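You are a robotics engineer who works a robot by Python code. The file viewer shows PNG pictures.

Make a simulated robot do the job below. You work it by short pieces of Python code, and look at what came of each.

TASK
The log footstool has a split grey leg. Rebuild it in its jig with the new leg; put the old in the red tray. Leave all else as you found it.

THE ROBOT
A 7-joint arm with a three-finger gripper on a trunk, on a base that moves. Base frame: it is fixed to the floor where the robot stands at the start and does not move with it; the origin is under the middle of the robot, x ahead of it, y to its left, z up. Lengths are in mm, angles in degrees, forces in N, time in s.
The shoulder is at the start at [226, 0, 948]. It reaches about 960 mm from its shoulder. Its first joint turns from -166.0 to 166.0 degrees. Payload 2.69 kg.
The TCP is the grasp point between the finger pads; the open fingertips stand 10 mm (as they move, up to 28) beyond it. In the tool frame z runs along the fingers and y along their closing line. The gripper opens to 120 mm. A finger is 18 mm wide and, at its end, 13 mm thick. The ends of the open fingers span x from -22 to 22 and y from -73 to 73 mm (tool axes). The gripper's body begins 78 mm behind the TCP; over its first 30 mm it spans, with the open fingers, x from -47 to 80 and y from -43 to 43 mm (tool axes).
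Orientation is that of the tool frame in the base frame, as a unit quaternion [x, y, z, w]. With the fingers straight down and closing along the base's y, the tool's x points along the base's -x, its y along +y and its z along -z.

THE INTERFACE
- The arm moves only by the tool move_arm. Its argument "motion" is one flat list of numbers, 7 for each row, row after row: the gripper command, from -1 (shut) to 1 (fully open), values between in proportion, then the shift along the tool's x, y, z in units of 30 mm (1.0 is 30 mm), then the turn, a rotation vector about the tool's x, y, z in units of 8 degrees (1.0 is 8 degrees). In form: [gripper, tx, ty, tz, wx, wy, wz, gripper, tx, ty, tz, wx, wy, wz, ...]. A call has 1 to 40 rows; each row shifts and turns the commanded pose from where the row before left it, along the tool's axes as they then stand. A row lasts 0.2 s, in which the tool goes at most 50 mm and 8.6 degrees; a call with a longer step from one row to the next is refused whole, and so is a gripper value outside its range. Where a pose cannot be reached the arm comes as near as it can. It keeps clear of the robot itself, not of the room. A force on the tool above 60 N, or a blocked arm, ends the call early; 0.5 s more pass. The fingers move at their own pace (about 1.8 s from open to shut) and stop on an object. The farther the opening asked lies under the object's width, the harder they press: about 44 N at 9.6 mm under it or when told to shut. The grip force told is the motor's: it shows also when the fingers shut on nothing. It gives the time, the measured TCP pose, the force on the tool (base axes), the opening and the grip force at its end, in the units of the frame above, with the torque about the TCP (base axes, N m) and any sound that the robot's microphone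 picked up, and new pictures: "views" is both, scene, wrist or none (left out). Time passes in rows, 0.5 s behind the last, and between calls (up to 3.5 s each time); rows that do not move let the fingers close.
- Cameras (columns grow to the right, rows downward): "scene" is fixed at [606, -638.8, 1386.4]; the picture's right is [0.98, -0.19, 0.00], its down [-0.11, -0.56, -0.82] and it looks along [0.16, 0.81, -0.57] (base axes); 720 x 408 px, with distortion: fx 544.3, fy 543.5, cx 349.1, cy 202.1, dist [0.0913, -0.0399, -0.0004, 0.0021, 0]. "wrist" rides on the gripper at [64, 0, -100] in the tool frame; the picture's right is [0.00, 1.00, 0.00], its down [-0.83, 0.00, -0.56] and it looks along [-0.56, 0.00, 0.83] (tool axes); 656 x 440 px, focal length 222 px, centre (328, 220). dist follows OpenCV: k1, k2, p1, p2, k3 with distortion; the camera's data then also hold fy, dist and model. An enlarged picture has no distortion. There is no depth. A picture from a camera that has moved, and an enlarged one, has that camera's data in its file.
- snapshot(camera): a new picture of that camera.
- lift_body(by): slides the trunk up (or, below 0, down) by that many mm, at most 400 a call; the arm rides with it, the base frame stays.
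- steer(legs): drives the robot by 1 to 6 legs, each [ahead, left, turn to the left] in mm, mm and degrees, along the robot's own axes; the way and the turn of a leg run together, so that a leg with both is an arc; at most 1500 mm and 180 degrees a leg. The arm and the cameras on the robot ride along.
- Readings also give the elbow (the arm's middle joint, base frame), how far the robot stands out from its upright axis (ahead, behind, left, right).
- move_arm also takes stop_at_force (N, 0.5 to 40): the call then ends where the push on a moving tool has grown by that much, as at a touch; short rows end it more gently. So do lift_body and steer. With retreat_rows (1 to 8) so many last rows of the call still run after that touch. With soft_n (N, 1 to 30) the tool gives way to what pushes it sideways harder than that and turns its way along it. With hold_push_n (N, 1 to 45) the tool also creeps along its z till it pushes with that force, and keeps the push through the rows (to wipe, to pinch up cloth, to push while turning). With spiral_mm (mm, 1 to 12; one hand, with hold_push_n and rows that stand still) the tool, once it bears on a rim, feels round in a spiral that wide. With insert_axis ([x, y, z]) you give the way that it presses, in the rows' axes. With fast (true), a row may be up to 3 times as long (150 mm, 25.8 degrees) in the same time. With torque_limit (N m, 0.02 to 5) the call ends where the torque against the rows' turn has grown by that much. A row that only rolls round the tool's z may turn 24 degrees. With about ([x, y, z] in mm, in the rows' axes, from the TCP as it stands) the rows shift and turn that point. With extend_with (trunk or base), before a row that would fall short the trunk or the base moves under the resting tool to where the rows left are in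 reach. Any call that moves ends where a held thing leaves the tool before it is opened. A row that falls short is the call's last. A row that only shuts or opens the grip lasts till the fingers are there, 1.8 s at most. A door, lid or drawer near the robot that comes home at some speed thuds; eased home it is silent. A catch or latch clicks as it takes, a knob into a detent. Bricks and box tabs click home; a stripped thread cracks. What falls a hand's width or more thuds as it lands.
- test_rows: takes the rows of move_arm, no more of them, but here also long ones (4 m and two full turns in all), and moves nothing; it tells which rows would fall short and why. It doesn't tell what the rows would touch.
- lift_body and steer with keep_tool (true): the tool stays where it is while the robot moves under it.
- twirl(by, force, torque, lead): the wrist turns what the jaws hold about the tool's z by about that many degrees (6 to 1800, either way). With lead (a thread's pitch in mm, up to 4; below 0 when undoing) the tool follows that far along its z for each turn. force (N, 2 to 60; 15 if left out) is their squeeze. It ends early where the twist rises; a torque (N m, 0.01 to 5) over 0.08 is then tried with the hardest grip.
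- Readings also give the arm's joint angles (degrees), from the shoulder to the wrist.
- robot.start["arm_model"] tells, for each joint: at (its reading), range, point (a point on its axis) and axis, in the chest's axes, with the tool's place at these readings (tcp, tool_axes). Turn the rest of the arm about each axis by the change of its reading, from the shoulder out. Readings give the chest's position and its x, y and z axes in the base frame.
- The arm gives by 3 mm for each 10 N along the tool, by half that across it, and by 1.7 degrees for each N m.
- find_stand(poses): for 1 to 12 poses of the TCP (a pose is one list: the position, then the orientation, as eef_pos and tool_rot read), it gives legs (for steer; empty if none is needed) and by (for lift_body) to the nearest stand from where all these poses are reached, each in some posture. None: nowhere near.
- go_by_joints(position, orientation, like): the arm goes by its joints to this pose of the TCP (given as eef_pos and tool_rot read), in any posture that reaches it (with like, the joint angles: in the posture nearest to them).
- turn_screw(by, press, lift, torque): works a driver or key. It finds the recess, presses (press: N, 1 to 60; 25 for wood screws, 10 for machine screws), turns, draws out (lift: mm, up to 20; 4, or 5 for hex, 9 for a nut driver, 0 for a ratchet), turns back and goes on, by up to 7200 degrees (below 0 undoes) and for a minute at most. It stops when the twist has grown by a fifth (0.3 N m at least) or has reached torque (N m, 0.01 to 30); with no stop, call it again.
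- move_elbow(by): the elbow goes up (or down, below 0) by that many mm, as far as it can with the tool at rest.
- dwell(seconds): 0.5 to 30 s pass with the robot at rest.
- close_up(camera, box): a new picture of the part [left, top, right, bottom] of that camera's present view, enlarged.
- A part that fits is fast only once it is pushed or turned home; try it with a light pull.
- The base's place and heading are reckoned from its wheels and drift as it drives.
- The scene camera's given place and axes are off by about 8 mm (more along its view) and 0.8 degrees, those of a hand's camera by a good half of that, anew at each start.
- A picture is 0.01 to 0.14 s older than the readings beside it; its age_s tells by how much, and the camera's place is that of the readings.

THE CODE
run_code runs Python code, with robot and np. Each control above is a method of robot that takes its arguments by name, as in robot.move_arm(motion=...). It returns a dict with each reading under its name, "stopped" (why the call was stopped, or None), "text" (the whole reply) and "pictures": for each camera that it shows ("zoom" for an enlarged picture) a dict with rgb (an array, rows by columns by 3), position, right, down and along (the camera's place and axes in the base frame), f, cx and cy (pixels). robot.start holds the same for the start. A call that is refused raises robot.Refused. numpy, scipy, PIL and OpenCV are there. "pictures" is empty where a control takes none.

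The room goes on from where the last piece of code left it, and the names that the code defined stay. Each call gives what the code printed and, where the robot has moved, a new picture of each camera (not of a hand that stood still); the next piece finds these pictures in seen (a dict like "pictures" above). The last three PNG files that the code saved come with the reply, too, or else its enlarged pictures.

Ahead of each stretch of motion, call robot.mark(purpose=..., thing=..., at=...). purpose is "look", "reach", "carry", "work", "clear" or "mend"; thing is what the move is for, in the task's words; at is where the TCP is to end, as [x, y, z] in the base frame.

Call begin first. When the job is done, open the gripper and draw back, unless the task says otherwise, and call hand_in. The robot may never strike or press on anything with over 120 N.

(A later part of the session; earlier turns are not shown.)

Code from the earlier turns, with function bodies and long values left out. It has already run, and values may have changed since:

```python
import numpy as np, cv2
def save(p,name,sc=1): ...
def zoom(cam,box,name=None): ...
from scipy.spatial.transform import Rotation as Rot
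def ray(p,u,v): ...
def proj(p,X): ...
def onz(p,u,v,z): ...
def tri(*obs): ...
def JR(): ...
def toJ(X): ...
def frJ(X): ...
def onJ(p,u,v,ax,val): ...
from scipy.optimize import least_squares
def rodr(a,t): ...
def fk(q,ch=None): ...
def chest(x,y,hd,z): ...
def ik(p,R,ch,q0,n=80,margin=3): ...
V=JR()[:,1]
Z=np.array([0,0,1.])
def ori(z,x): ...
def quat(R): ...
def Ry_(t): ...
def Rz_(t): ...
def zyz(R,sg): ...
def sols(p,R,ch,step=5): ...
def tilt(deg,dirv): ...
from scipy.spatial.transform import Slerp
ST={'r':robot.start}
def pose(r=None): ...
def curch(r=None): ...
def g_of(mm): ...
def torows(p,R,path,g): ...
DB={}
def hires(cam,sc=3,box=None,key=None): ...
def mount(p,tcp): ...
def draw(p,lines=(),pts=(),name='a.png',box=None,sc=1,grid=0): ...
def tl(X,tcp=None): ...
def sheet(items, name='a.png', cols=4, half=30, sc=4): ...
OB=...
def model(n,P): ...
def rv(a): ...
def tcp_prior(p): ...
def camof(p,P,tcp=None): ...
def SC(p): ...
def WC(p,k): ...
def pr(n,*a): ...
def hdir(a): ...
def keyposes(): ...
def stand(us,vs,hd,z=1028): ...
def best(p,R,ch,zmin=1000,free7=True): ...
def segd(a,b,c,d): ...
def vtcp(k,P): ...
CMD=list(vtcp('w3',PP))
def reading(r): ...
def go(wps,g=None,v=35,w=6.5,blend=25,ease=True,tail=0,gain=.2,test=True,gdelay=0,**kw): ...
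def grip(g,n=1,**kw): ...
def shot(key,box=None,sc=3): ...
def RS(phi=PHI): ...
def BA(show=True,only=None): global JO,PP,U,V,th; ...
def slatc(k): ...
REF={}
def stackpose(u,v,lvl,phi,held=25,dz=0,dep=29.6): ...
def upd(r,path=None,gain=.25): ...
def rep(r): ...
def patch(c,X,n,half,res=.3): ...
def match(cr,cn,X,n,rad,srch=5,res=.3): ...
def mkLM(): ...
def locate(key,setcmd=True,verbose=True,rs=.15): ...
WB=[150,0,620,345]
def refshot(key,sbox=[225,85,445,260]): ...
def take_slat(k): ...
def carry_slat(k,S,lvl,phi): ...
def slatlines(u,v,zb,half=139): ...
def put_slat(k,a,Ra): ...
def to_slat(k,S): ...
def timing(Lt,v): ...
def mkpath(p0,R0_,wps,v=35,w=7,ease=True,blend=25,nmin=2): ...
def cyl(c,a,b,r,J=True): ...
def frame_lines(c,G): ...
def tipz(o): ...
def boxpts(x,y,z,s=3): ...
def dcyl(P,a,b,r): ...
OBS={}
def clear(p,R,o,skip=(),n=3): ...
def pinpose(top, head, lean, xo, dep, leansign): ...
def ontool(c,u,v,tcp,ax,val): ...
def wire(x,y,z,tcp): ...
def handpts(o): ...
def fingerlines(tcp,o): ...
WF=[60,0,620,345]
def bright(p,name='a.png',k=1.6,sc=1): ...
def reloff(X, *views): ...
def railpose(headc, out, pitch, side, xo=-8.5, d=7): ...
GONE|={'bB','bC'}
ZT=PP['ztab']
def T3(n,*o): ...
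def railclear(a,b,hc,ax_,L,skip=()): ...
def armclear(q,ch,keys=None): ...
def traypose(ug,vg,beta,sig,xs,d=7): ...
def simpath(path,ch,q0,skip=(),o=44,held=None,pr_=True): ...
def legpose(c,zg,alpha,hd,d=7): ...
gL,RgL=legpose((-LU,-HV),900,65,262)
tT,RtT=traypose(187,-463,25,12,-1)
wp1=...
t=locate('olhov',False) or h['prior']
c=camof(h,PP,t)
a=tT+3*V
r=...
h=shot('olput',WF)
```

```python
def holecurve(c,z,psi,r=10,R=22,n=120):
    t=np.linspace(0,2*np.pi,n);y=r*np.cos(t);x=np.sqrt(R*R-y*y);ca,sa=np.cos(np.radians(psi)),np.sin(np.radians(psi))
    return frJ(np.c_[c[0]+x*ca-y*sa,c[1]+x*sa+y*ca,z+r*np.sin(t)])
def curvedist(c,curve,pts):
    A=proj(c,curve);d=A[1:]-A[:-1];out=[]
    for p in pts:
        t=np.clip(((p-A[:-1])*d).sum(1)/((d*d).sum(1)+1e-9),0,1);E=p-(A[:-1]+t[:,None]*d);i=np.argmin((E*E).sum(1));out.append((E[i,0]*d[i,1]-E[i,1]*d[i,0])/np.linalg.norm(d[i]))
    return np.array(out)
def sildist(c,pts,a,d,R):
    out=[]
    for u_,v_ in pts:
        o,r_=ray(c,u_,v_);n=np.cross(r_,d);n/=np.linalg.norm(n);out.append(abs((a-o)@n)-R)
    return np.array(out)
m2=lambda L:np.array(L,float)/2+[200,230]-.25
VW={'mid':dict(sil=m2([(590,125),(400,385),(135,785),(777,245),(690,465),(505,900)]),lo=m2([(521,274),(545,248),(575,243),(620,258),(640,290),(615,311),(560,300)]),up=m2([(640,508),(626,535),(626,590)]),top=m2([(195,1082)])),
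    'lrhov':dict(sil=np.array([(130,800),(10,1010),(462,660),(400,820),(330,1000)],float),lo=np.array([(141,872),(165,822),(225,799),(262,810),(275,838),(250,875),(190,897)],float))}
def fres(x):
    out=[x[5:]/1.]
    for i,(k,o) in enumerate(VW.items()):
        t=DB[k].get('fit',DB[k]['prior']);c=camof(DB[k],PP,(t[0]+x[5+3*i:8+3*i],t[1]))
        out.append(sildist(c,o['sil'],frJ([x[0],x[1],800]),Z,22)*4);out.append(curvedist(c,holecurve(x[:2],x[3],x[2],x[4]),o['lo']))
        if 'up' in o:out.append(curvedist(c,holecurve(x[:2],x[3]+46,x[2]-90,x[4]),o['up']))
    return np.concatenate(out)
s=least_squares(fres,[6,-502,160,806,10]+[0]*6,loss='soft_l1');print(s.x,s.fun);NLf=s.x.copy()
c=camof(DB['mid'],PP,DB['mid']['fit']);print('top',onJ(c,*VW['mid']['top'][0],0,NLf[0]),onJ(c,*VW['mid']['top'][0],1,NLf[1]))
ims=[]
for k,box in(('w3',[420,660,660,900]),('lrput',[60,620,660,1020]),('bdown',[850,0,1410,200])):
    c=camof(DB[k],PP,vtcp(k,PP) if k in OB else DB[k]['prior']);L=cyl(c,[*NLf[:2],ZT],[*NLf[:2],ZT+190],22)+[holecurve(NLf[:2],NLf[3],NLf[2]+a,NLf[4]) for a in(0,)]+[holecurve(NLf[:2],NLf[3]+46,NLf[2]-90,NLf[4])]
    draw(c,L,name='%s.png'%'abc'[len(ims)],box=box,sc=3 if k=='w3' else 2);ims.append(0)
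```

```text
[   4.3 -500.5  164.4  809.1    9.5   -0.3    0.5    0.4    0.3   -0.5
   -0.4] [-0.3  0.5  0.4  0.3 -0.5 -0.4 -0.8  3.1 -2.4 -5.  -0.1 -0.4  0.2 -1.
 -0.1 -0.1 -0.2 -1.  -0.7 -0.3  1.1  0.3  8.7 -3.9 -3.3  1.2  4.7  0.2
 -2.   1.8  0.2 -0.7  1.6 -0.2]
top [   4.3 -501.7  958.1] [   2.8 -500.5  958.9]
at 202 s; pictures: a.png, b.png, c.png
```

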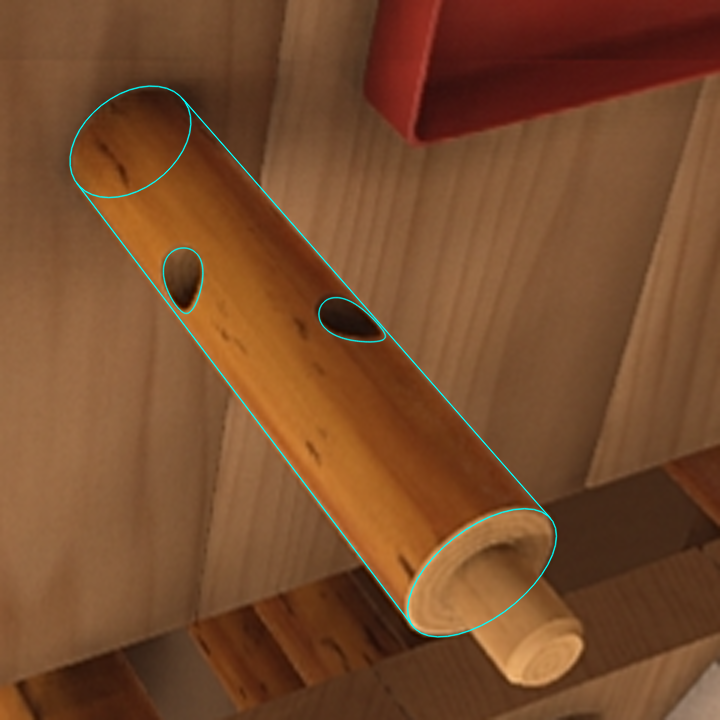

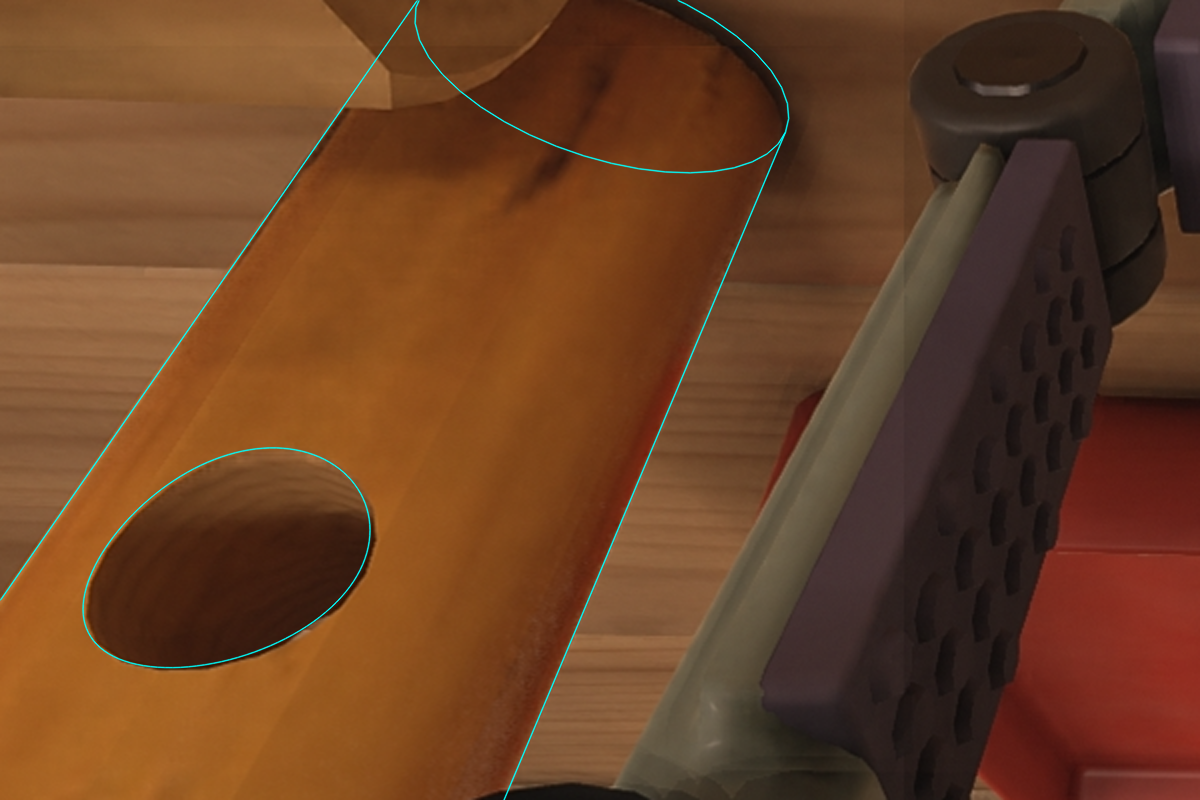

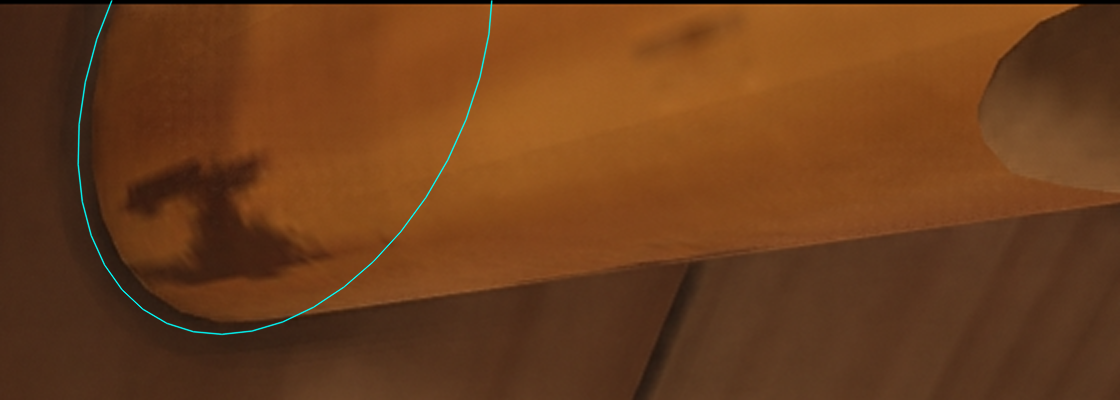

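```python
import inspect
np.set_printoptions(precision=2,suppress=True,linewidth=200)
print(list(REF.keys()))
for k,v in REF.items():
    try:
        print(k,toJ(v[0]),(JR().T@v[1]).T.round(3).tolist())
    except Exception as e: print(k,type(v),v if not isinstance(v,dict) else list(v.keys()))
for k,v in OBS.items():print(k,v)
print(list(DB.keys()))
print(GONE)
print(PP.keys() if isinstance(PP,dict) else PP)
rep(ST['r']);print(toJ(CMD[0]),(JR().T@CMD[1]).T, CMD[2:] )
print(NLf)
print(WF,WB)
```

```text
['s1', 'put1', 'put2', 'put3', 'put4', 'put5', 'b', 'bput', 'pR', 'pRput', 'pL', 'pLput', 'sr', 'srput', 'lr', 'lrput']
s1 [-103.83    0.27 1005.38] [[-0.004, 1.0, 0.0], [0.907, 0.004, 0.422], [0.422, 0.002, -0.907]]
put1 [ -89.41 -591.17  775.2 ] [[-0.004, 1.0, 0.0], [0.966, 0.004, 0.259], [0.259, 0.001, -0.966]]
put2 [ -94.71 -591.19  792.54] [[-0.004, 1.0, -0.0], [0.906, 0.003, 0.423], [0.423, 0.002, -0.906]]
put3 [ -93.76 -591.19  813.1 ] [[-0.004, 1.0, -0.0], [0.906, 0.003, 0.423], [0.423, 0.002, -0.906]]
put4 [-105.52 -296.23  774.7 ] [[-0.004, 1.0, 0.0], [0.966, 0.004, 0.259], [0.259, 0.001, -0.966]]
put5 [-109.86 -297.25  790.  ] [[-0.004, 1.0, -0.0], [0.906, 0.003, 0.423], [0.423, 0.002, -0.906]]
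b [ -0.46 -99.25 977.5 ] [[-1.0, -0.002, 0.0], [-0.002, 1.0, 0.0], [0.0, 0.0, -1.0]]
bput [ -82.03 -592.26  831.6 ] [[-0.002, 1.0, 0.0], [1.0, 0.002, 0.0], [0.0, 0.0, -1.0]]
pR [ 105.45 -102.45  904.42] [[-0.904, 0.419, 0.087], [0.42, 0.907, -0.0], [-0.079, 0.037, -0.996]]
pRput [  46.07 -295.48  800.2 ] [[-0.904, 0.419, 0.087], [0.42, 0.907, -0.0], [-0.079, 0.037, -0.996]]
pL [-71.79 144.59 859.43] [[-0.375, 0.841, -0.391], [0.913, 0.408, -0.0], [0.159, -0.357, -0.921]]
pLput [  81.06 -311.42  797.9 ] [[-0.798, 0.46, -0.391], [0.499, 0.866, 0.0], [0.339, -0.195, -0.921]]
sr [-112.15  -99.97  884.67] [[-0.978, -0.001, -0.208], [-0.001, 1.0, 0.0], [0.208, 0.0, -0.978]]
srput [ -29.88 -204.59  771.1 ] [[-0.983, -0.001, -0.184], [-0.001, 1.0, 0.0], [0.184, 0.0, -0.983]]
lr [ -66.   -148.44  841.9 ] [[-0.0, -0.951, -0.309], [-1.0, 0.0, 0.0], [-0.0, 0.309, -0.951]]
lrput [ -51.75 -386.52  773.6 ] [[-0.956, -0.033, -0.292], [-0.035, 0.999, -0.0], [0.292, 0.01, -0.956]]
sockFR ([-66.4, -100.3, 750], [-66.4, -100.3, 779], 26.5)
legFL ([-66.4, 100.3, 750], [-66.4, 100.3, 944], 22)
tenFL ([-66.4, 100.3, 940], [-66.4, 100.3, 972], 11)
sockFL ([-66.4, 100.3, 750], [-66.4, 100.3, 779], 26.5)
legBR ([66.4, -100.3, 750], [66.4, -100.3, 944], 22)
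tenBR ([66.4, -100.3, 940], [66.4, -100.3, 972], 11)
sockBR ([66.4, -100.3, 750], [66.4, -100.3, 779], 26.5)
legBL ([66.4, 100.3, 750], [66.4, 100.3, 944], 22)
tenBL ([66.4, 100.3, 940], [66.4, 100.3, 972], 11)
sockBL ([66.4, 100.3, 750], [66.4, 100.3, 779], 26.5)
shortL ([-88.4, 100.3, 866], [112.4, 100.3, 866], 9)
sheadL ([-110.4, 100.3, 866], [-88.4, 100.3, 866], 14)
longB ([66.4, -122.3, 820.5], [66.4, 146.3, 820.5], 9)
lheadB ([66.4, -144.3, 820.5], [66.4, -122.3, 820.5], 14)
bearL ([-113, 100.3, 959], [113, 100.3, 959], 21)
peg0 ([-92, 100.3, 970], [-92, 100.3, 994], 4)
peg1 ([-46, 100.3, 970], [-46, 100.3, 994], 4)
peg2 ([0, 100.3, 970], [0, 100.3, 994], 4)
peg3 ([46, 100.3, 970], [46, 100.3, 994], 4)
peg4 ([92, 100.3, 970], [92, 100.3, 994], 4)
new ([np.float64(6.5), np.float64(-502.5), 738], [np.float64(6.5), np.float64(-502.5), 930], 22)
newt ([np.float64(6.5), np.float64(-502.5), 930], [np.float64(6.5), np.float64(-502.5), 958], 11)
stM1 ([-100, -437, 745], [-100, -158, 745], 20)
stM2 ([-100, -437, 762], [-100, -158, 762], 20)
stR ([-85, -732, 783], [-85, -453, 783], 20)
stRb ([-84, -706, 822], [-84, -480, 822], 28)
pinB ([93.7, -319.6, 760], [93.7, -319.6, 790], 7)
pinC ([37.6, -292.4, 760], [37.6, -292.4, 790], 7)
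srT ([-29, -205, 750], [196, -205, 750], 13)
lrT ([-48, -386, 750], [243, -376, 750], 13)
['w1', 'w2', 's2', 'w0', 'w3', 'w4', 's1grip', 's1gripS', 's1up', 's1upS', 's1down', 's2pre', 's2grip', 's2gripS', 's2up', 's2upS', 's2down', 's2put', 's3pre', 's3grip', 's3gripS', 's3up', 's3upS', 's3put', 's4pre', 's4grip', 's4gripS', 's4up', 's4upS', 's4put', 's5pre', 's5grip', 's5gripS', 's5up', 's5upS', 's5put', 'bpre', 'bpreS', 'bgrip', 'bgripS', 'bup', 'bupS', 'bdown', 'frameS', 'bput', 'pRpre', 'pRgrip', 'pRgripS', 'pRup', 'pRupS', 'pRblk', 'pRput', 'pRputS', 'pLpre', 'pLgrip', 'pLgripZ', 'pLup', 'pLupZ', 'pLblk', 'pLput', 'pLputS', 'srpre', 'srgrip', 'srout', 'sroutS', 'srdown', 'srdownS', 'srput', 'srputS', 'lrpre', 'lrgrip', 'lrout', 'lroutS', 'lrhov', 'lrhovS', 'lrput', 'lrputS', 'mid', 'olpre', 'olgrip', 'olup', 'olupS', 'olhov', 'olput']
{'h3', 'h4', 'h2', 'l2', 'h1', 'l4', 'bB', 'h5', 'l3', 'l5', 'l1', 'bC'}
dict_keys(['m0', 'm1', 'm2', 'm3', 'm4', 'm5', 's0', 's1', 's2', 's3', 's4', 's5', 'jx', 'jy', 'jt', 'ztab', 'jh', 'ju', 'jv', 'zt', 'pitch', 'hv', 'ty', 'tz', 'tw', 'scv', 'sch', 'fu0', 'fu1', 'fv', 'tu', 'tv', 'dl1u', 'dh1u', 'dv1', 'dl2u', 'dh2u', 'dv2', 'dl3u', 'dh3u', 'dv3', 'dl4u', 'dh4u', 'dv4', 'dl5u', 'dh5u', 'dv5', 'sh1_0', 'sh1_1', 'sh1_2', 'sh2_0', 'sh2_1', 'sh2_2', 'shBL_0', 'shBL_1', 'shBL_2', 'w2p0', 'w2p1', 'w2p2', 'w2p3', 'w2p4', 'w2p5', 'w1p0', 'w1p1', 'w1p2', 'w1p3', 'w1p4', 'w1p5', 'w0p0', 'w0p1', 'w0p2', 'w0p3', 'w0p4', 'w0p5', 'bAu', 'bAv', 'bBu', 'bBv', 'bCu', 'bCv', 'bDu', 'bDv', 'bh', 'tv2', 'shTR_0', 'shTR_1', 'shTR_2', 'shBR_0', 'shBR_1', 'shBR_2', 'nlt_0', 'nlt_1', 'nlt_2', 'ex', 'ey', 'et', 'w3p0', 'w3p1', 'w3p2', 'w3p3', 'w3p4', 'w3p5', 'ty50', 'tz50', 'w4p0', 'w4p1', 'w4p2', 'w4p3', 'w4p4', 'w4p5', 'zp', 'zb', 'lu', 'pdu', 'pdv', 'bprep0',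 'bprep1', 'bprep2', 'bprep3', 'bprep4', 'bprep5', 'pLprep0', 'pLprep1', 'pLprep2', 'pLprep3', 'pLprep4', 'pLprep5', 'lrprep0', 'lrprep1', 'lrprep2', 'lrprep3', 'lrprep4', 'lrprep5', 'srprep0', 'srprep1', 'srprep2', 'srprep3', 'srprep4', 'srprep5'])
t 201.6  J [ 178.7  -458.56  784.5 ] FJ [0.25 0.14 1.3 ] T [0.02, 0.01, -0.01] open 50.7 gf 0.0 q [31, 87, -91, 40, 80, -61, -6] elbJ [-274. -340. 1010.]
    ['mean force: [0.41, -0.15, 0.97]']
[ 178.42 -456.17  784.1 ] [[-0.91 -0.09 -0.41]
 [ 0.    0.98 -0.21]
 [ 0.42 -0.19 -0.89]] []
[   4.34 -500.49  164.41  809.12    9.49   -0.27    0.52    0.37    0.27   -0.52   -0.37]
[60, 0, 620, 345] [150, 0, 620, 345]
at 202 s; pictures: none, as the robot has not moved
```

```python
s=hires('scene',3,[250,60,720,408],'nowS');save(s,'a.png')
r=robot.snapshot(camera='wrist');bright(r['pictures']['wrist'],'b.png',1.3,2)
print(ST['r']['text'])
```

```text
time_s: 201.6
eef_pos: [1025.2, -308.6, 784.5]
tool_rot: [-0.159, 0.959, -0.071, 0.226]
force: [0.2, 0.2, 1.3]
mean force: [0.41, -0.15, 0.97]
wrist_torque: [0.02, 0.01, -0.01]
opening: 50.7
grip_force: 0.0
joint angles: [30.6, 87.3, -91.4, 40.4, 80.1, -61.1, -6.4]
elbow: [557.2, -318.8, 1009.8]
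joints allow a turn about the tool's z of: [180.0, -160.0]
trunk travel left (down, up): [-607.0, 6.0]
robot x, y, heading: [8.4, -164.3, 0.1]
stands out: [1052.0, 306.0, 306.0, 306.0]
chest position: [129.3, -166.5, 1029.0]
chest axes: [[1.0, -0.0007, 0.0001], [0.0007, 1.0, 0.0], [-0.0001, 0.0, 1.0]]
at 202 s; pictures: a.png, b.png
```

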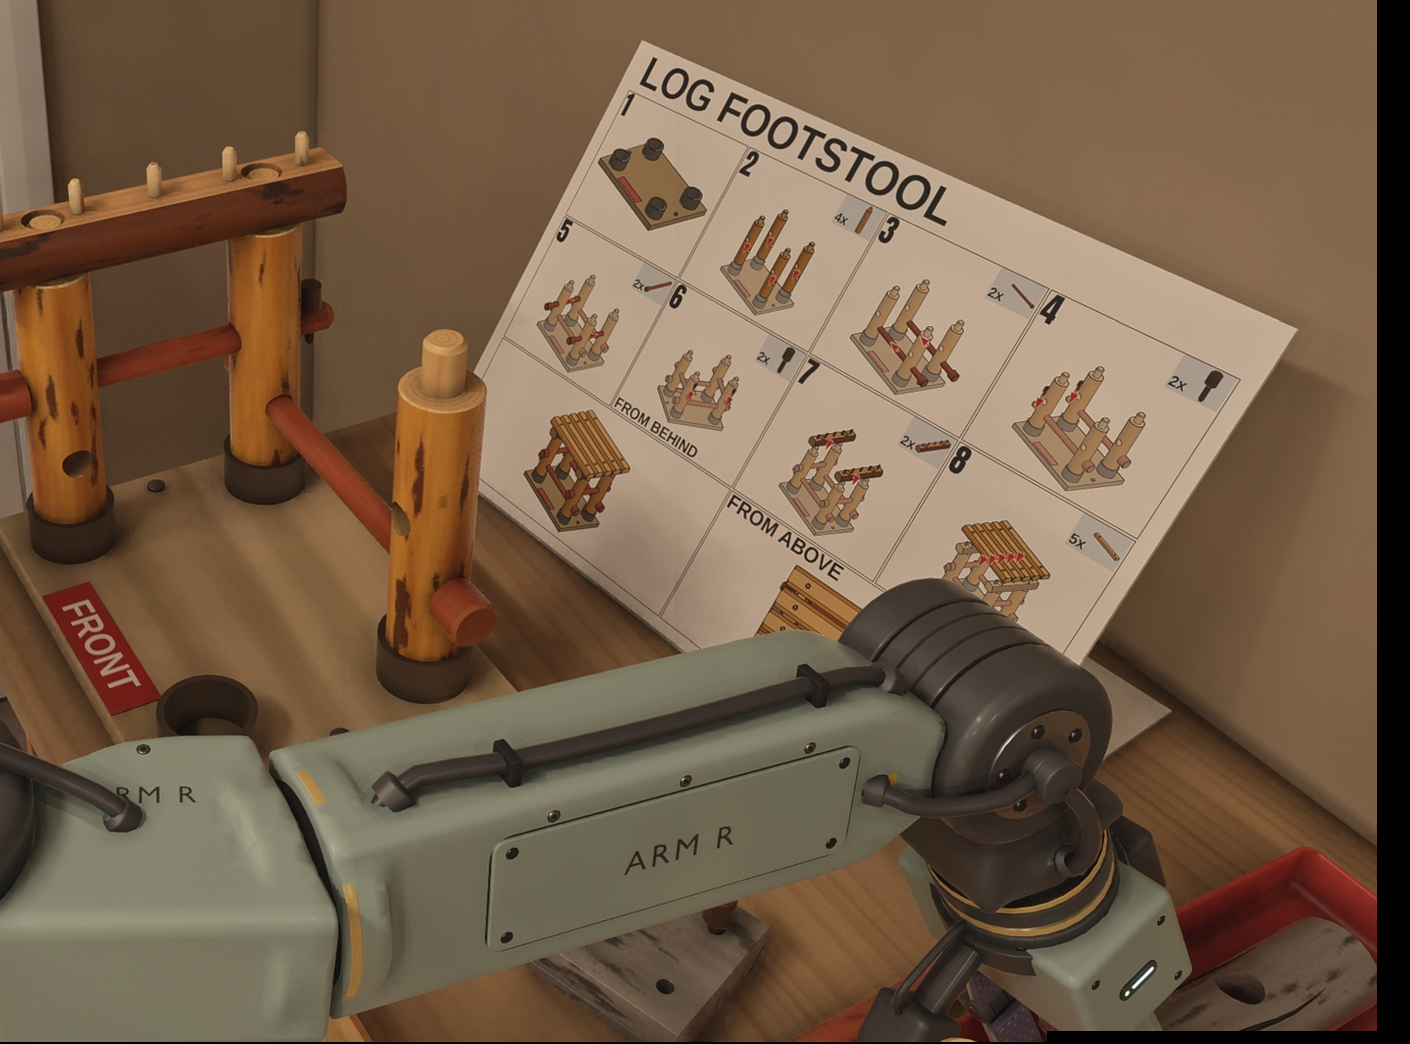

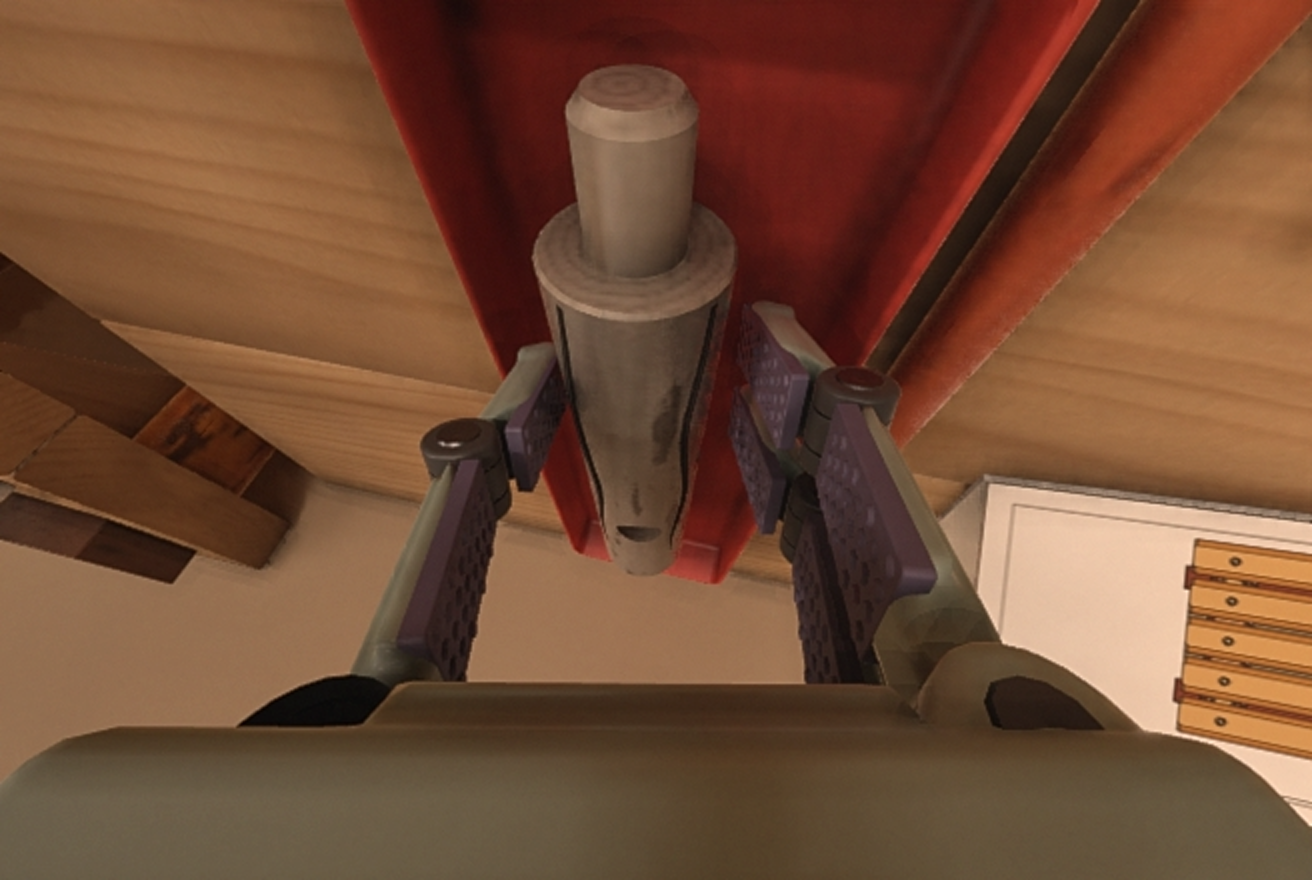

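```python
NL=NLf[:2].copy()
OBS['new']=([NL[0],NL[1],738],[NL[0],NL[1],930],22);OBS['newt']=([NL[0],NL[1],930],[NL[0],NL[1],958],11)
ch=curch();q0=ST['r']['joint angles']
def Rv(hd): return ori(-Z,hdir(hd))
hdN=NLf[2]+90
for z in(915,950,975,990,1005):
    s=sols(frJ([NL[0],NL[1],z]),Rv(hdN),ch,3)
    print(z,len(s), None if len(s)==0 else np.round(best(frJ([NL[0],NL[1],z]),Rv(hdN),ch,zmin=900,free7=False)))
def slerp(A,B,t): return Slerp([0,1],Rot.from_matrix([A,B]))(t).as_matrix()
R1=CMD[1]
Rm=ori(tilt(28,hdir(-25)),hdir(205))
Rn=ori(tilt(8,hdir(-35)),hdir(245))
wp=[(CMD[0]+Z*75,R1),(frJ([150,-470,985]),Rm),(frJ([45,-495,1005]),ori(tilt(15,hdir(-35)),hdir(235))),(frJ([NL[0],NL[1],985]),Rv(hdN))]
path=mkpath(CMD[0],CMD[1],wp,v=35,w=6.5,blend=25)
simpath(path,ch,q0,o=60)
print(robot.test_rows(motion=torows(CMD[0],CMD[1],path,0))['text'])
```

```text
915 140 [  43.  103.  -95.   46.  103.  -95.  -88.  510. -380. 1108.   20.  272.]
950 132 [  41.  107.  -99.   42.  108.  -97.  -90.  513. -367. 1130.   17.  268.]
975 128 [  39.  109.  -99.   38.  109.  -99.  -92.  517. -356. 1140.   15.  268.]
990 124 [  38.  110.  -99.   35.  109. -101.  -93.  520. -348. 1146.   14.  268.]
1005 124 [  36.  111. -100.   32.  110. -102.  -95.  524. -338. 1151.   13.  268.]
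[178, -456, 794] [31, 88, -92, 41, 81, -62, -6] 1 (14.3, 'finger', 'table') (49, 'wrist', 'newt')
[178, -456, 817] [31, 90, -91, 41, 81, -63, -6] 2 (36.7, 'finger', 'lrT') (62, 'wrist', 'newt')
[178, -456, 850] [31, 93, -90, 41, 83, -66, -7] 2 (41.1, 'body', 'new') (80, 'fl', 'new')
[174, -459, 881] [32, 96, -92, 42, 86, -67, -11] 4 (42.7, 'body', 'new') (87, 'fl', 'newt')
[167, -462, 910] [33, 99, -94, 43, 90, -68, -17] 6 (47.3, 'body', 'newt') (94, 'fl', 'newt')
[160, -465, 940] [33, 102, -93, 43, 91, -70, -24] 7 (52.5, 'body', 'newt') (106, 'fl', 'newt')
[153, -468, 969] [34, 103, -90, 43, 90, -73, -31] 7 (63.9, 'body', 'newt') (123, 'fl', 'newt')
[139, -472, 986] [35, 105, -89, 43, 91, -76, -38] 7 (75.8, 'body', 'newt') (132, 'fl', 'newt')
[118, -478, 991] [37, 105, -86, 45, 90, -80, -43] 6 (72.5, 'finger', 'new') (131, 'fl', 'newt')
[97, -483, 995] [39, 104, -83, 47, 89, -84, -49] 6 (49.9, 'finger', 'new') (131, 'fl', 'newt')
[76, -488, 999] [41, 105, -83, 49, 90, -88, -55] 6 (29.1, 'finger', 'newt') (133, 'fl', 'newt')
[55, -493, 1003] [43, 105, -83, 50, 91, -91, -60] 6 (8.8, 'finger', 'newt') (136, 'fl', 'newt')
[40, -496, 1002] [43, 105, -81, 49, 90, -95, -67] 6 (9.0, 'finger', 'newt') (137, 'fl', 'newt')
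[29, -497, 997] [42, 104, -79, 46, 89, -99, -74] 7 (7.7, 'finger', 'newt') (133, 'fl', 'newt')
[19, -498, 992] [41, 104, -81, 42, 91, -101, -81] 7 (6.4, 'finger', 'newt') (129, 'fl', 'newt')
[12, -500, 989] [40, 105, -85, 39, 95, -102, -86] 5 (11.7, 'finger', 'newt') (126, 'fl', 'newt')
[7, -500, 986] [39, 106, -88, 37, 99, -103, -90] 4 (16.4, 'finger', 'newt') (124, 'fl', 'newt')
[5, -500, 985] [39, 106, -89, 36, 99, -104, -91] 1 (18.6, 'finger', 'newt') (123, 'fl', 'newt')
[4, -500, 985] [39, 106, -89, 36, 99, -104, -92] 0 (19.0, 'finger', 'newt') (122, 'fl', 'newt')
every row is in reach
at 202 s; pictures: scene, wrist
```

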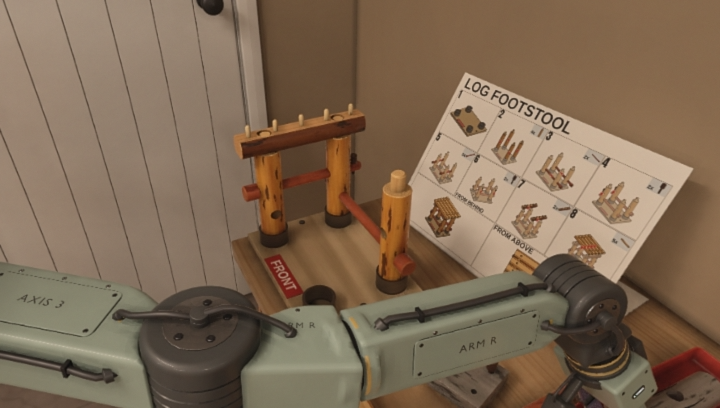

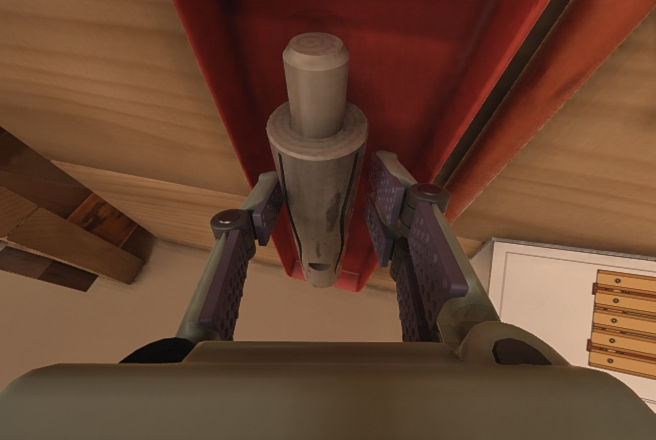

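```python
wp=[(CMD[0]+Z*75,R1),(frJ([150,-470,1000]),Rm),(frJ([45,-495,1028]),ori(tilt(15,hdir(-35)),hdir(235))),(frJ([NL[0]+3,NL[1],1012]),ori(tilt(2,hdir(-35)),hdir(hdN-2))),(frJ([NL[0],NL[1],975]),Rv(hdN))]
path=mkpath(CMD[0],CMD[1],wp,v=35,w=6.5,blend=22)
q=simpath(path[9:],ch,q0,o=62)
robot.mark(purpose='reach',thing='new leg',at=frJ([NL[0],NL[1],915]).tolist())
r=go(wp,g=g_of(62),gdelay=3,blend=22,gain=0)
```

```text
[90, -484, 1016] [39, 106, -83, 44, 90, -87, -53] 46 (48.9, 'finger', 'newt') (151, 'fl', 'newt')
[68, -490, 1022] [40, 107, -83, 46, 91, -90, -59] 6 (31.3, 'finger', 'newt') (155, 'fl', 'newt')
[47, -494, 1026] [42, 106, -80, 47, 89, -95, -65] 6 (31.7, 'finger', 'newt') (160, 'fl', 'newt')
[34, -497, 1023] [41, 106, -79, 44, 89, -99, -72] 7 (31.6, 'finger', 'newt') (158, 'fl', 'newt')
[23, -498, 1019] [40, 106, -80, 40, 91, -102, -80] 7 (30.7, 'finger', 'newt') (155, 'fl', 'newt')
[12, -500, 1013] [39, 108, -87, 36, 98, -103, -87] 8 (29.5, 'finger', 'newt') (150, 'fl', 'newt')
[7, -500, 998] [39, 108, -91, 36, 101, -103, -90] 4 (22.2, 'finger', 'newt') (136, 'fl', 'newt')
[5, -500, 984] [39, 107, -91, 37, 101, -102, -91] 1 (19.4, 'finger', 'newt') (121, 'fl', 'newt')
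[5, -500, 977] [39, 106, -91, 38, 101, -102, -91] 1 (20.0, 'finger', 'newt') (114, 'fl', 'newt')
[4, -500, 975] [39, 106, -91, 38, 101, -102, -91] 0 (20.0, 'finger', 'newt') (112, 'fl', 'newt')
t 205.9  J [   4.69 -501.18  974.1 ] FJ [-0.52  0.36  0.8 ] T [0.0, -0.01, -0.01] open 61.9 gf 0.1 q [40, 104, -86, 38, 96, -104, -90] elbJ [-323. -372. 1122.]
   read-cmd (J axes) [ 0.35 -0.7  -0.9 ] rot [0.16, 0.0, 0.04]
at 206 s; pictures: scene, wrist
```

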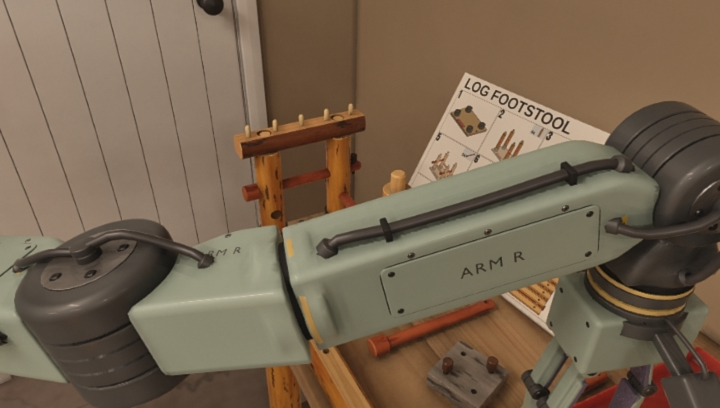

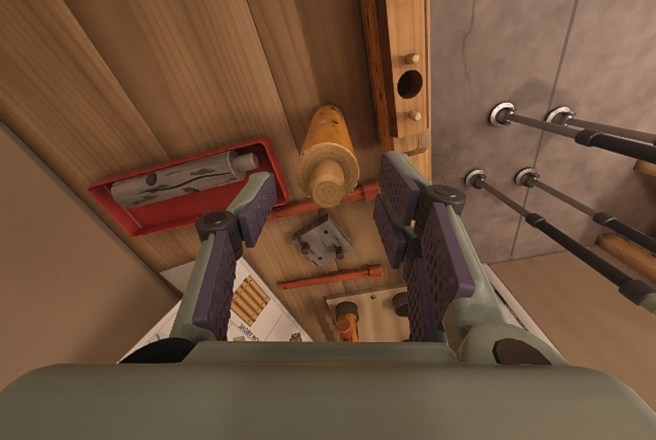

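```python
h=shot('nlpre',[60,0,620,345]);z=shot('nlpreZ',[275,90,385,215],6)
c=camof(z,PP,z['prior'])
L=cyl(c,[*NL,739],[*NL,929],22)+cyl(c,[*NL,929],[*NL,957],11)+[holecurve(NL,855,hdN,9.5)]
draw(c,L,name='a.png',sc=1.5);bright(z,'b.png',1.3,1.5);bright(h,'c.png',1.2,.9)
```

```text
at 206 s; pictures: a.png, b.png, c.png
```

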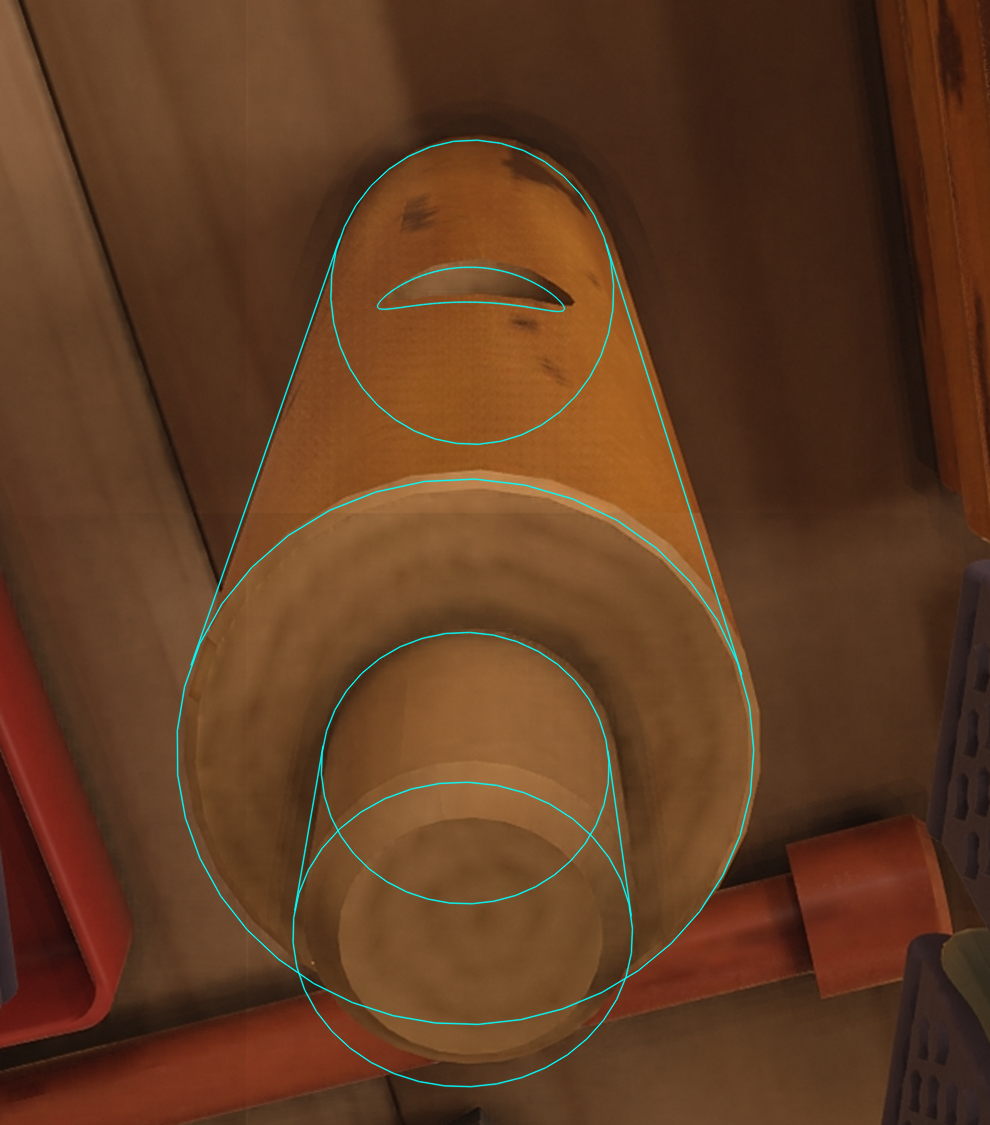

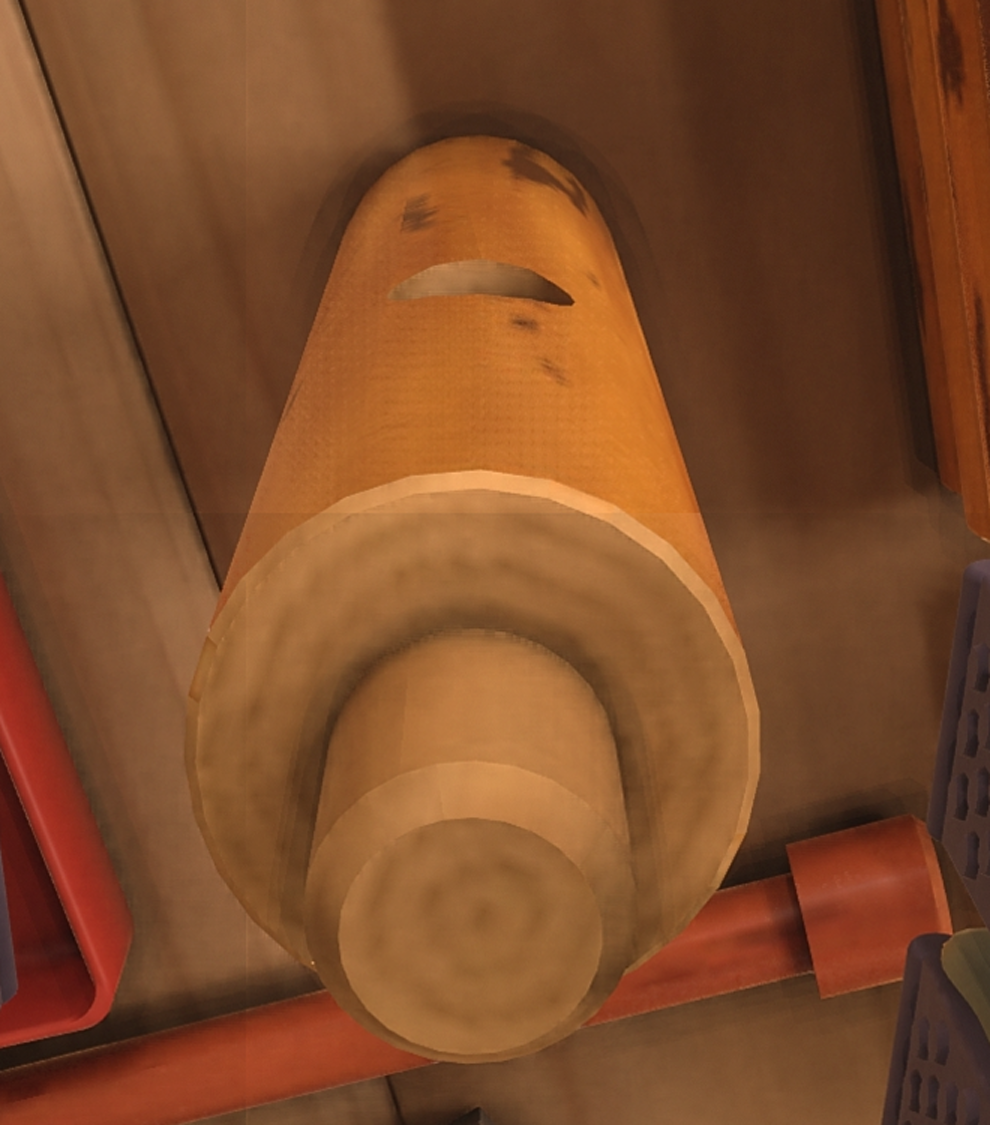

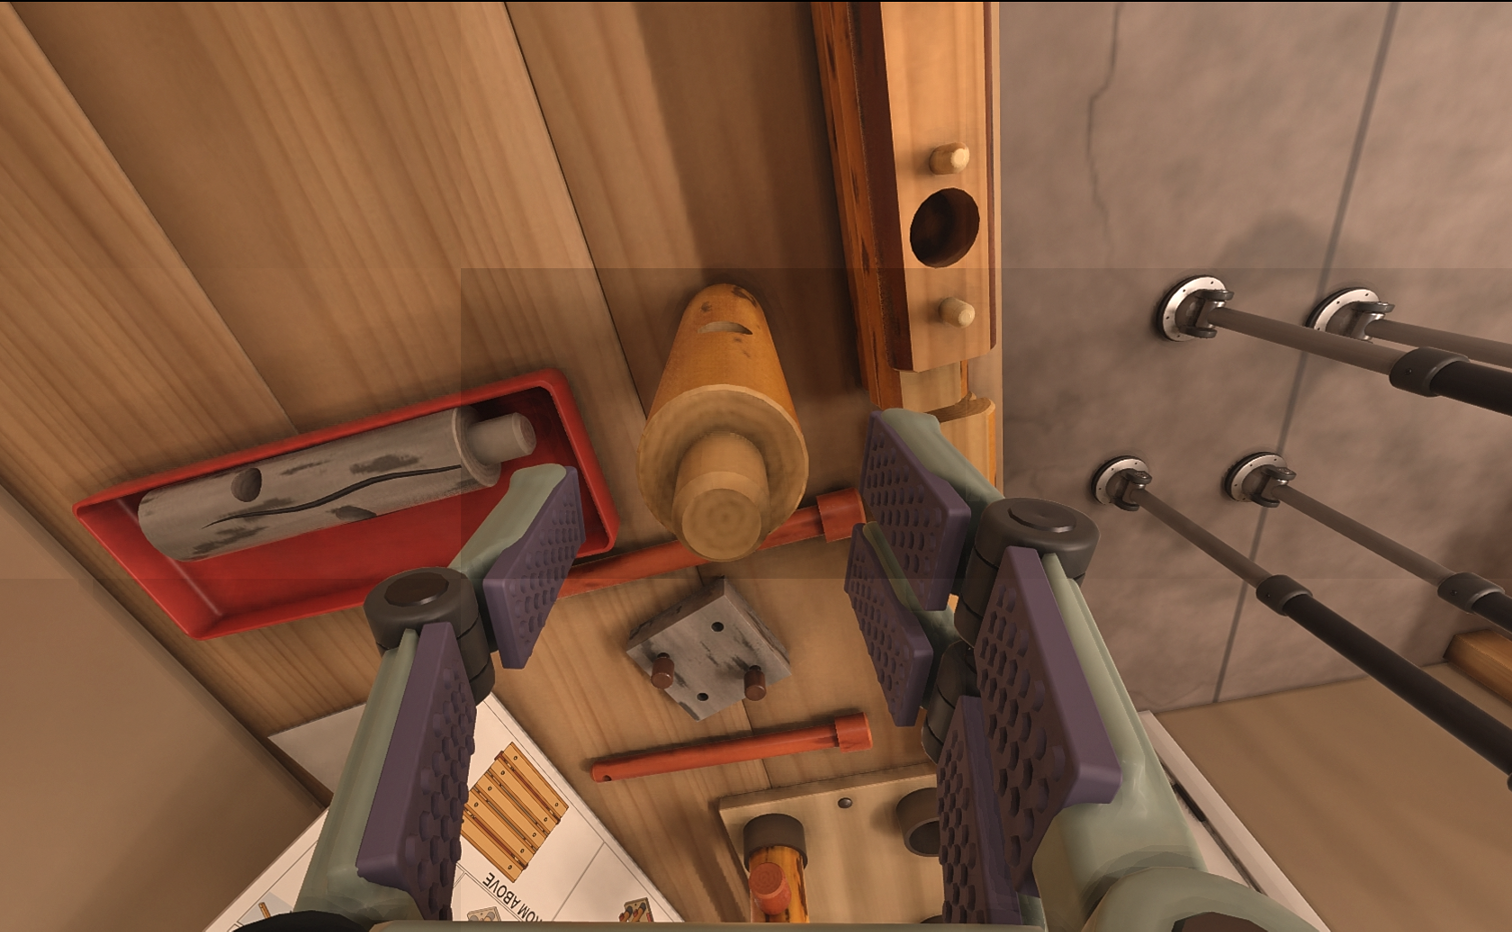

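```python
RN=Rv(hdN-1.0)
pN=frJ([NL[0],NL[1],913])+RN[:,1]*0.4+RN[:,0]*0.2
r=go([(pN,RN)],g=g_of(54),v=22,gain=0)
r=grip(g_of(35),1)
r=grip(g_of(35),2)
z=shot('nlgrip',[240,60,420,260],5);bright(z,'a.png',1.3,1)
```

```text
t 207.8  J [   3.71 -501.32  912.1 ] FJ [ 0.18 -0.47  0.8 ] T [-0.02, -0.01, 0.04] open 53.8 gf 0.0 q [43, 99, -85, 46, 93, -99, -86] elbJ [-337. -395. 1085.]
   read-cmd (J axes) [-0.19 -0.76 -0.9 ] rot [0.08, -0.08, 0.17]
t 208.7  J [   3.71 -501.32  912.1 ] FJ [-0.23 -0.45  0.5 ] T [0.0, 0.01, 0.01] open 43.1 gf 33.8 q [43, 99, -85, 46, 93, -99, -86] elbJ [-337. -395. 1085.]
    ['mean force: [0.23, 0.27, 0.13]']
t 209.2  J [   3.71 -501.32  912.1 ] FJ [0.36 0.52 0.3 ] T [0.01, 0.03, -0.01] open 43.1 gf 33.4 q [43, 99, -85, 46, 93, -99, -86] elbJ [-337. -395. 1085.]
    ['mean force: [0.51, 0.35, 0.2]']
at 209 s; pictures: scene, wrist, a.png
```

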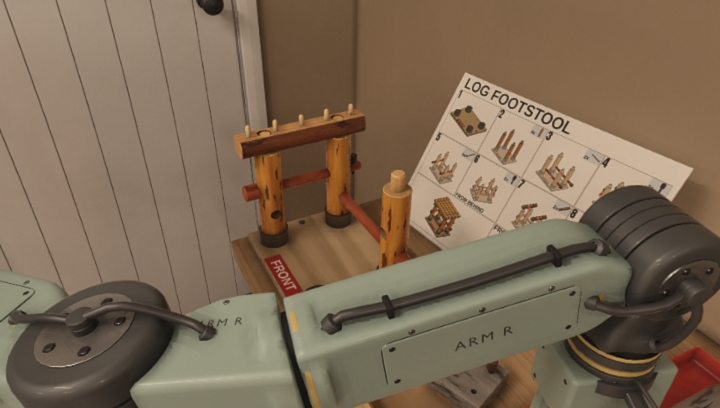

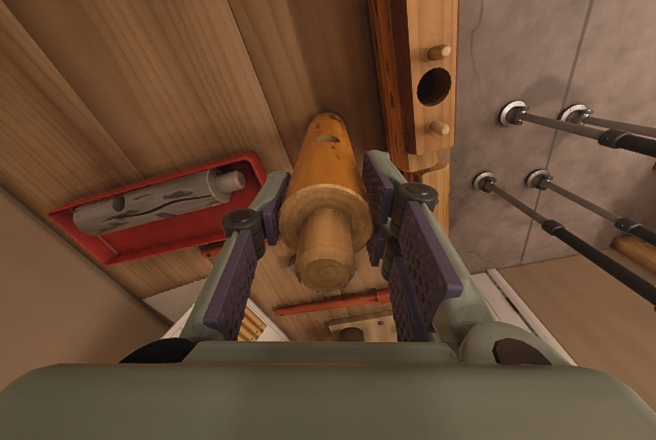

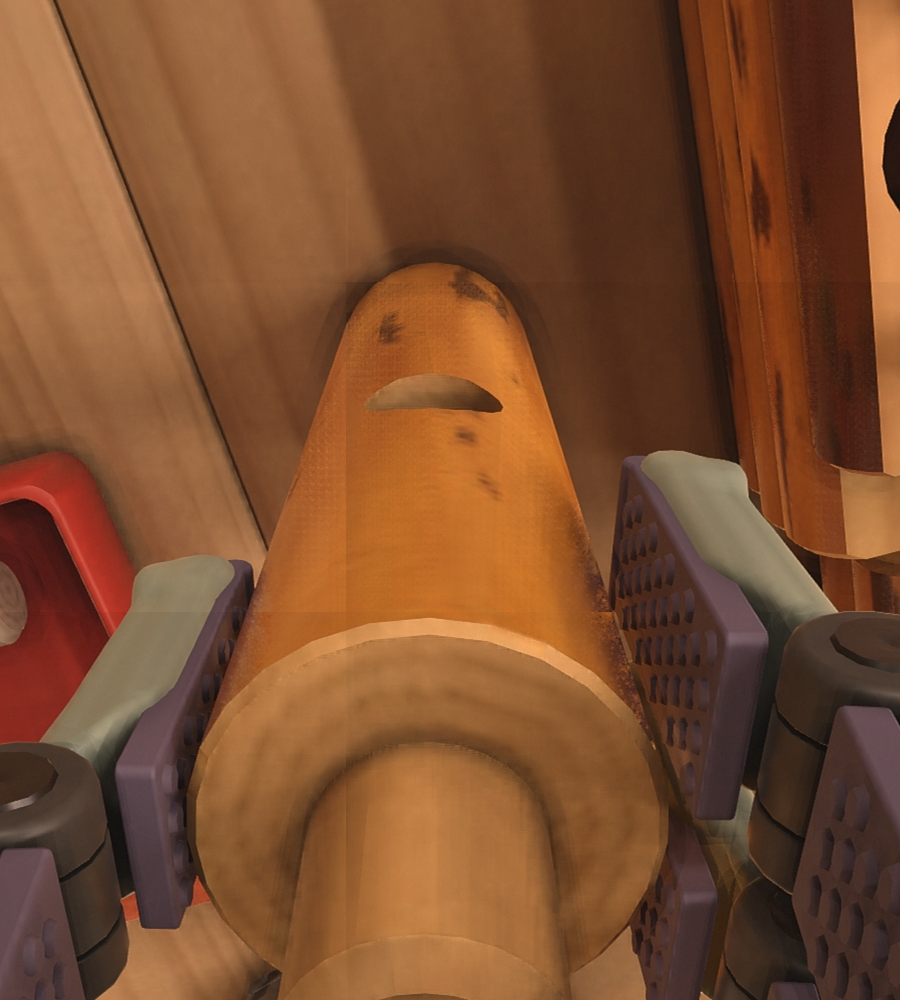

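```python
OBS.pop('new');OBS.pop('newt')
SK=np.array([-66.3,-100.3])
RK=Rv(180)
wp=[(pN+Z*45,RN),(frJ([-2,-470,992]),Rv(hdN-7)),(frJ([-62,-150,995]),Rv(185)),(frJ([*SK,985]),RK),(frJ([*SK,963]),RK)]
path=mkpath(CMD[0],CMD[1],wp,v=35,w=6.5,blend=18)
held=(np.array([[0,0,z] for z in range(0,153,8)]),22)
q=simpath(path,curch(),ST['r']['joint angles'],o=44,held=held)
```

```text
[4, -501, 923] [43, 100, -86, 46, 94, -100, -86] 1 (60.4, 'finger', 'stRb') (185, 'fl', 'stRb') (38, 'stRb') 11
[4, -500, 947] [42, 102, -85, 44, 95, -102, -87] 2 (81.3, 'finger', 'stRb') (207, 'fl', 'stRb') (38, 'stRb') 35
[1, -485, 976] [43, 106, -89, 46, 101, -102, -82] 6 (106.0, 'finger', 'stRb') (233, 'fl', 'stRb') (35, 'stRb') 63
[-4, -458, 992] [45, 110, -93, 52, 108, -100, -72] 10 (120.8, 'finger', 'stRb') (248, 'fl', 'stRb') (36, 'stRb') 79
[-10, -425, 992] [47, 112, -92, 61, 110, -99, -60] 13 (130.3, 'finger', 'stRb') (252, 'fl', 'stRb') (51, 'stRb') 80
[-17, -393, 993] [49, 111, -89, 68, 109, -99, -47] 13 (146.3, 'finger', 'stRb') (259, 'fl', 'stRb') (56, 'lrT') 80
[-23, -360, 993] [50, 111, -86, 75, 109, -99, -35] 12 (163.4, 'finger', 'stRb') (266, 'fl', 'tenBR') (60, 'lrT') 81
[-29, -327, 993] [50, 112, -86, 80, 111, -98, -23] 11 (179.1, 'finger', 'stRb') (242, 'fl', 'tenBR') (63, 'pinC') 81
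[-35, -294, 994] [50, 111, -83, 84, 111, -98, -11] 12 (162.7, 'finger', 'legBR') (220, 'fl', 'tenBR') (61, 'stM2') 81
[-41, -261, 994] [49, 111, -82, 88, 111, -98, 0] 12 (137.9, 'finger', 'legBR') (201, 'fl', 'tenBR') (57, 'stM2') 82
[-47, -228, 994] [47, 111, -80, 92, 111, -99, 12] 12 (116.8, 'finger', 'legBR') (184, 'fl', 'tenBR') (54, 'stM2') 82
[-54, -195, 995] [46, 112, -80, 95, 113, -97, 23] 11 (101.1, 'finger', 'legBR') (172, 'fl', 'tenBR') (51, 'stM2') 82
[-60, -162, 995] [43, 112, -79, 97, 113, -97, 34] 11 (92.5, 'finger', 'legBR') (164, 'fl', 'tenBR') (48, 'stM2') 82
[-64, -128, 991] [40, 111, -79, 99, 113, -97, 43] 9 (89.6, 'finger', 'legBR') (157, 'fl', 'tenBR') (38, 'sockFR') 78
[-66, -106, 983] [38, 110, -79, 100, 112, -97, 49] 5 (90.4, 'finger', 'legBR') (150, 'fl', 'tenBR') (30, 'sockFR') 70
[-66, -100, 972] [38, 109, -79, 101, 111, -96, 51] 2 (90.9, 'finger', 'legBR') (142, 'fl', 'tenBR') (19, 'sockFR') 60
[-66, -100, 965] [38, 109, -80, 102, 111, -96, 51] 1 (90.9, 'finger', 'legBR') (137, 'fl', 'tenBR') (12, 'sockFR') 53
[-66, -100, 963] [38, 109, -80, 102, 110, -96, 51] 0 (90.9, 'finger', 'legBR') (135, 'fl', 'tenBR') (10, 'sockFR') 51
at 209 s; pictures: none, as the robot has not moved
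```

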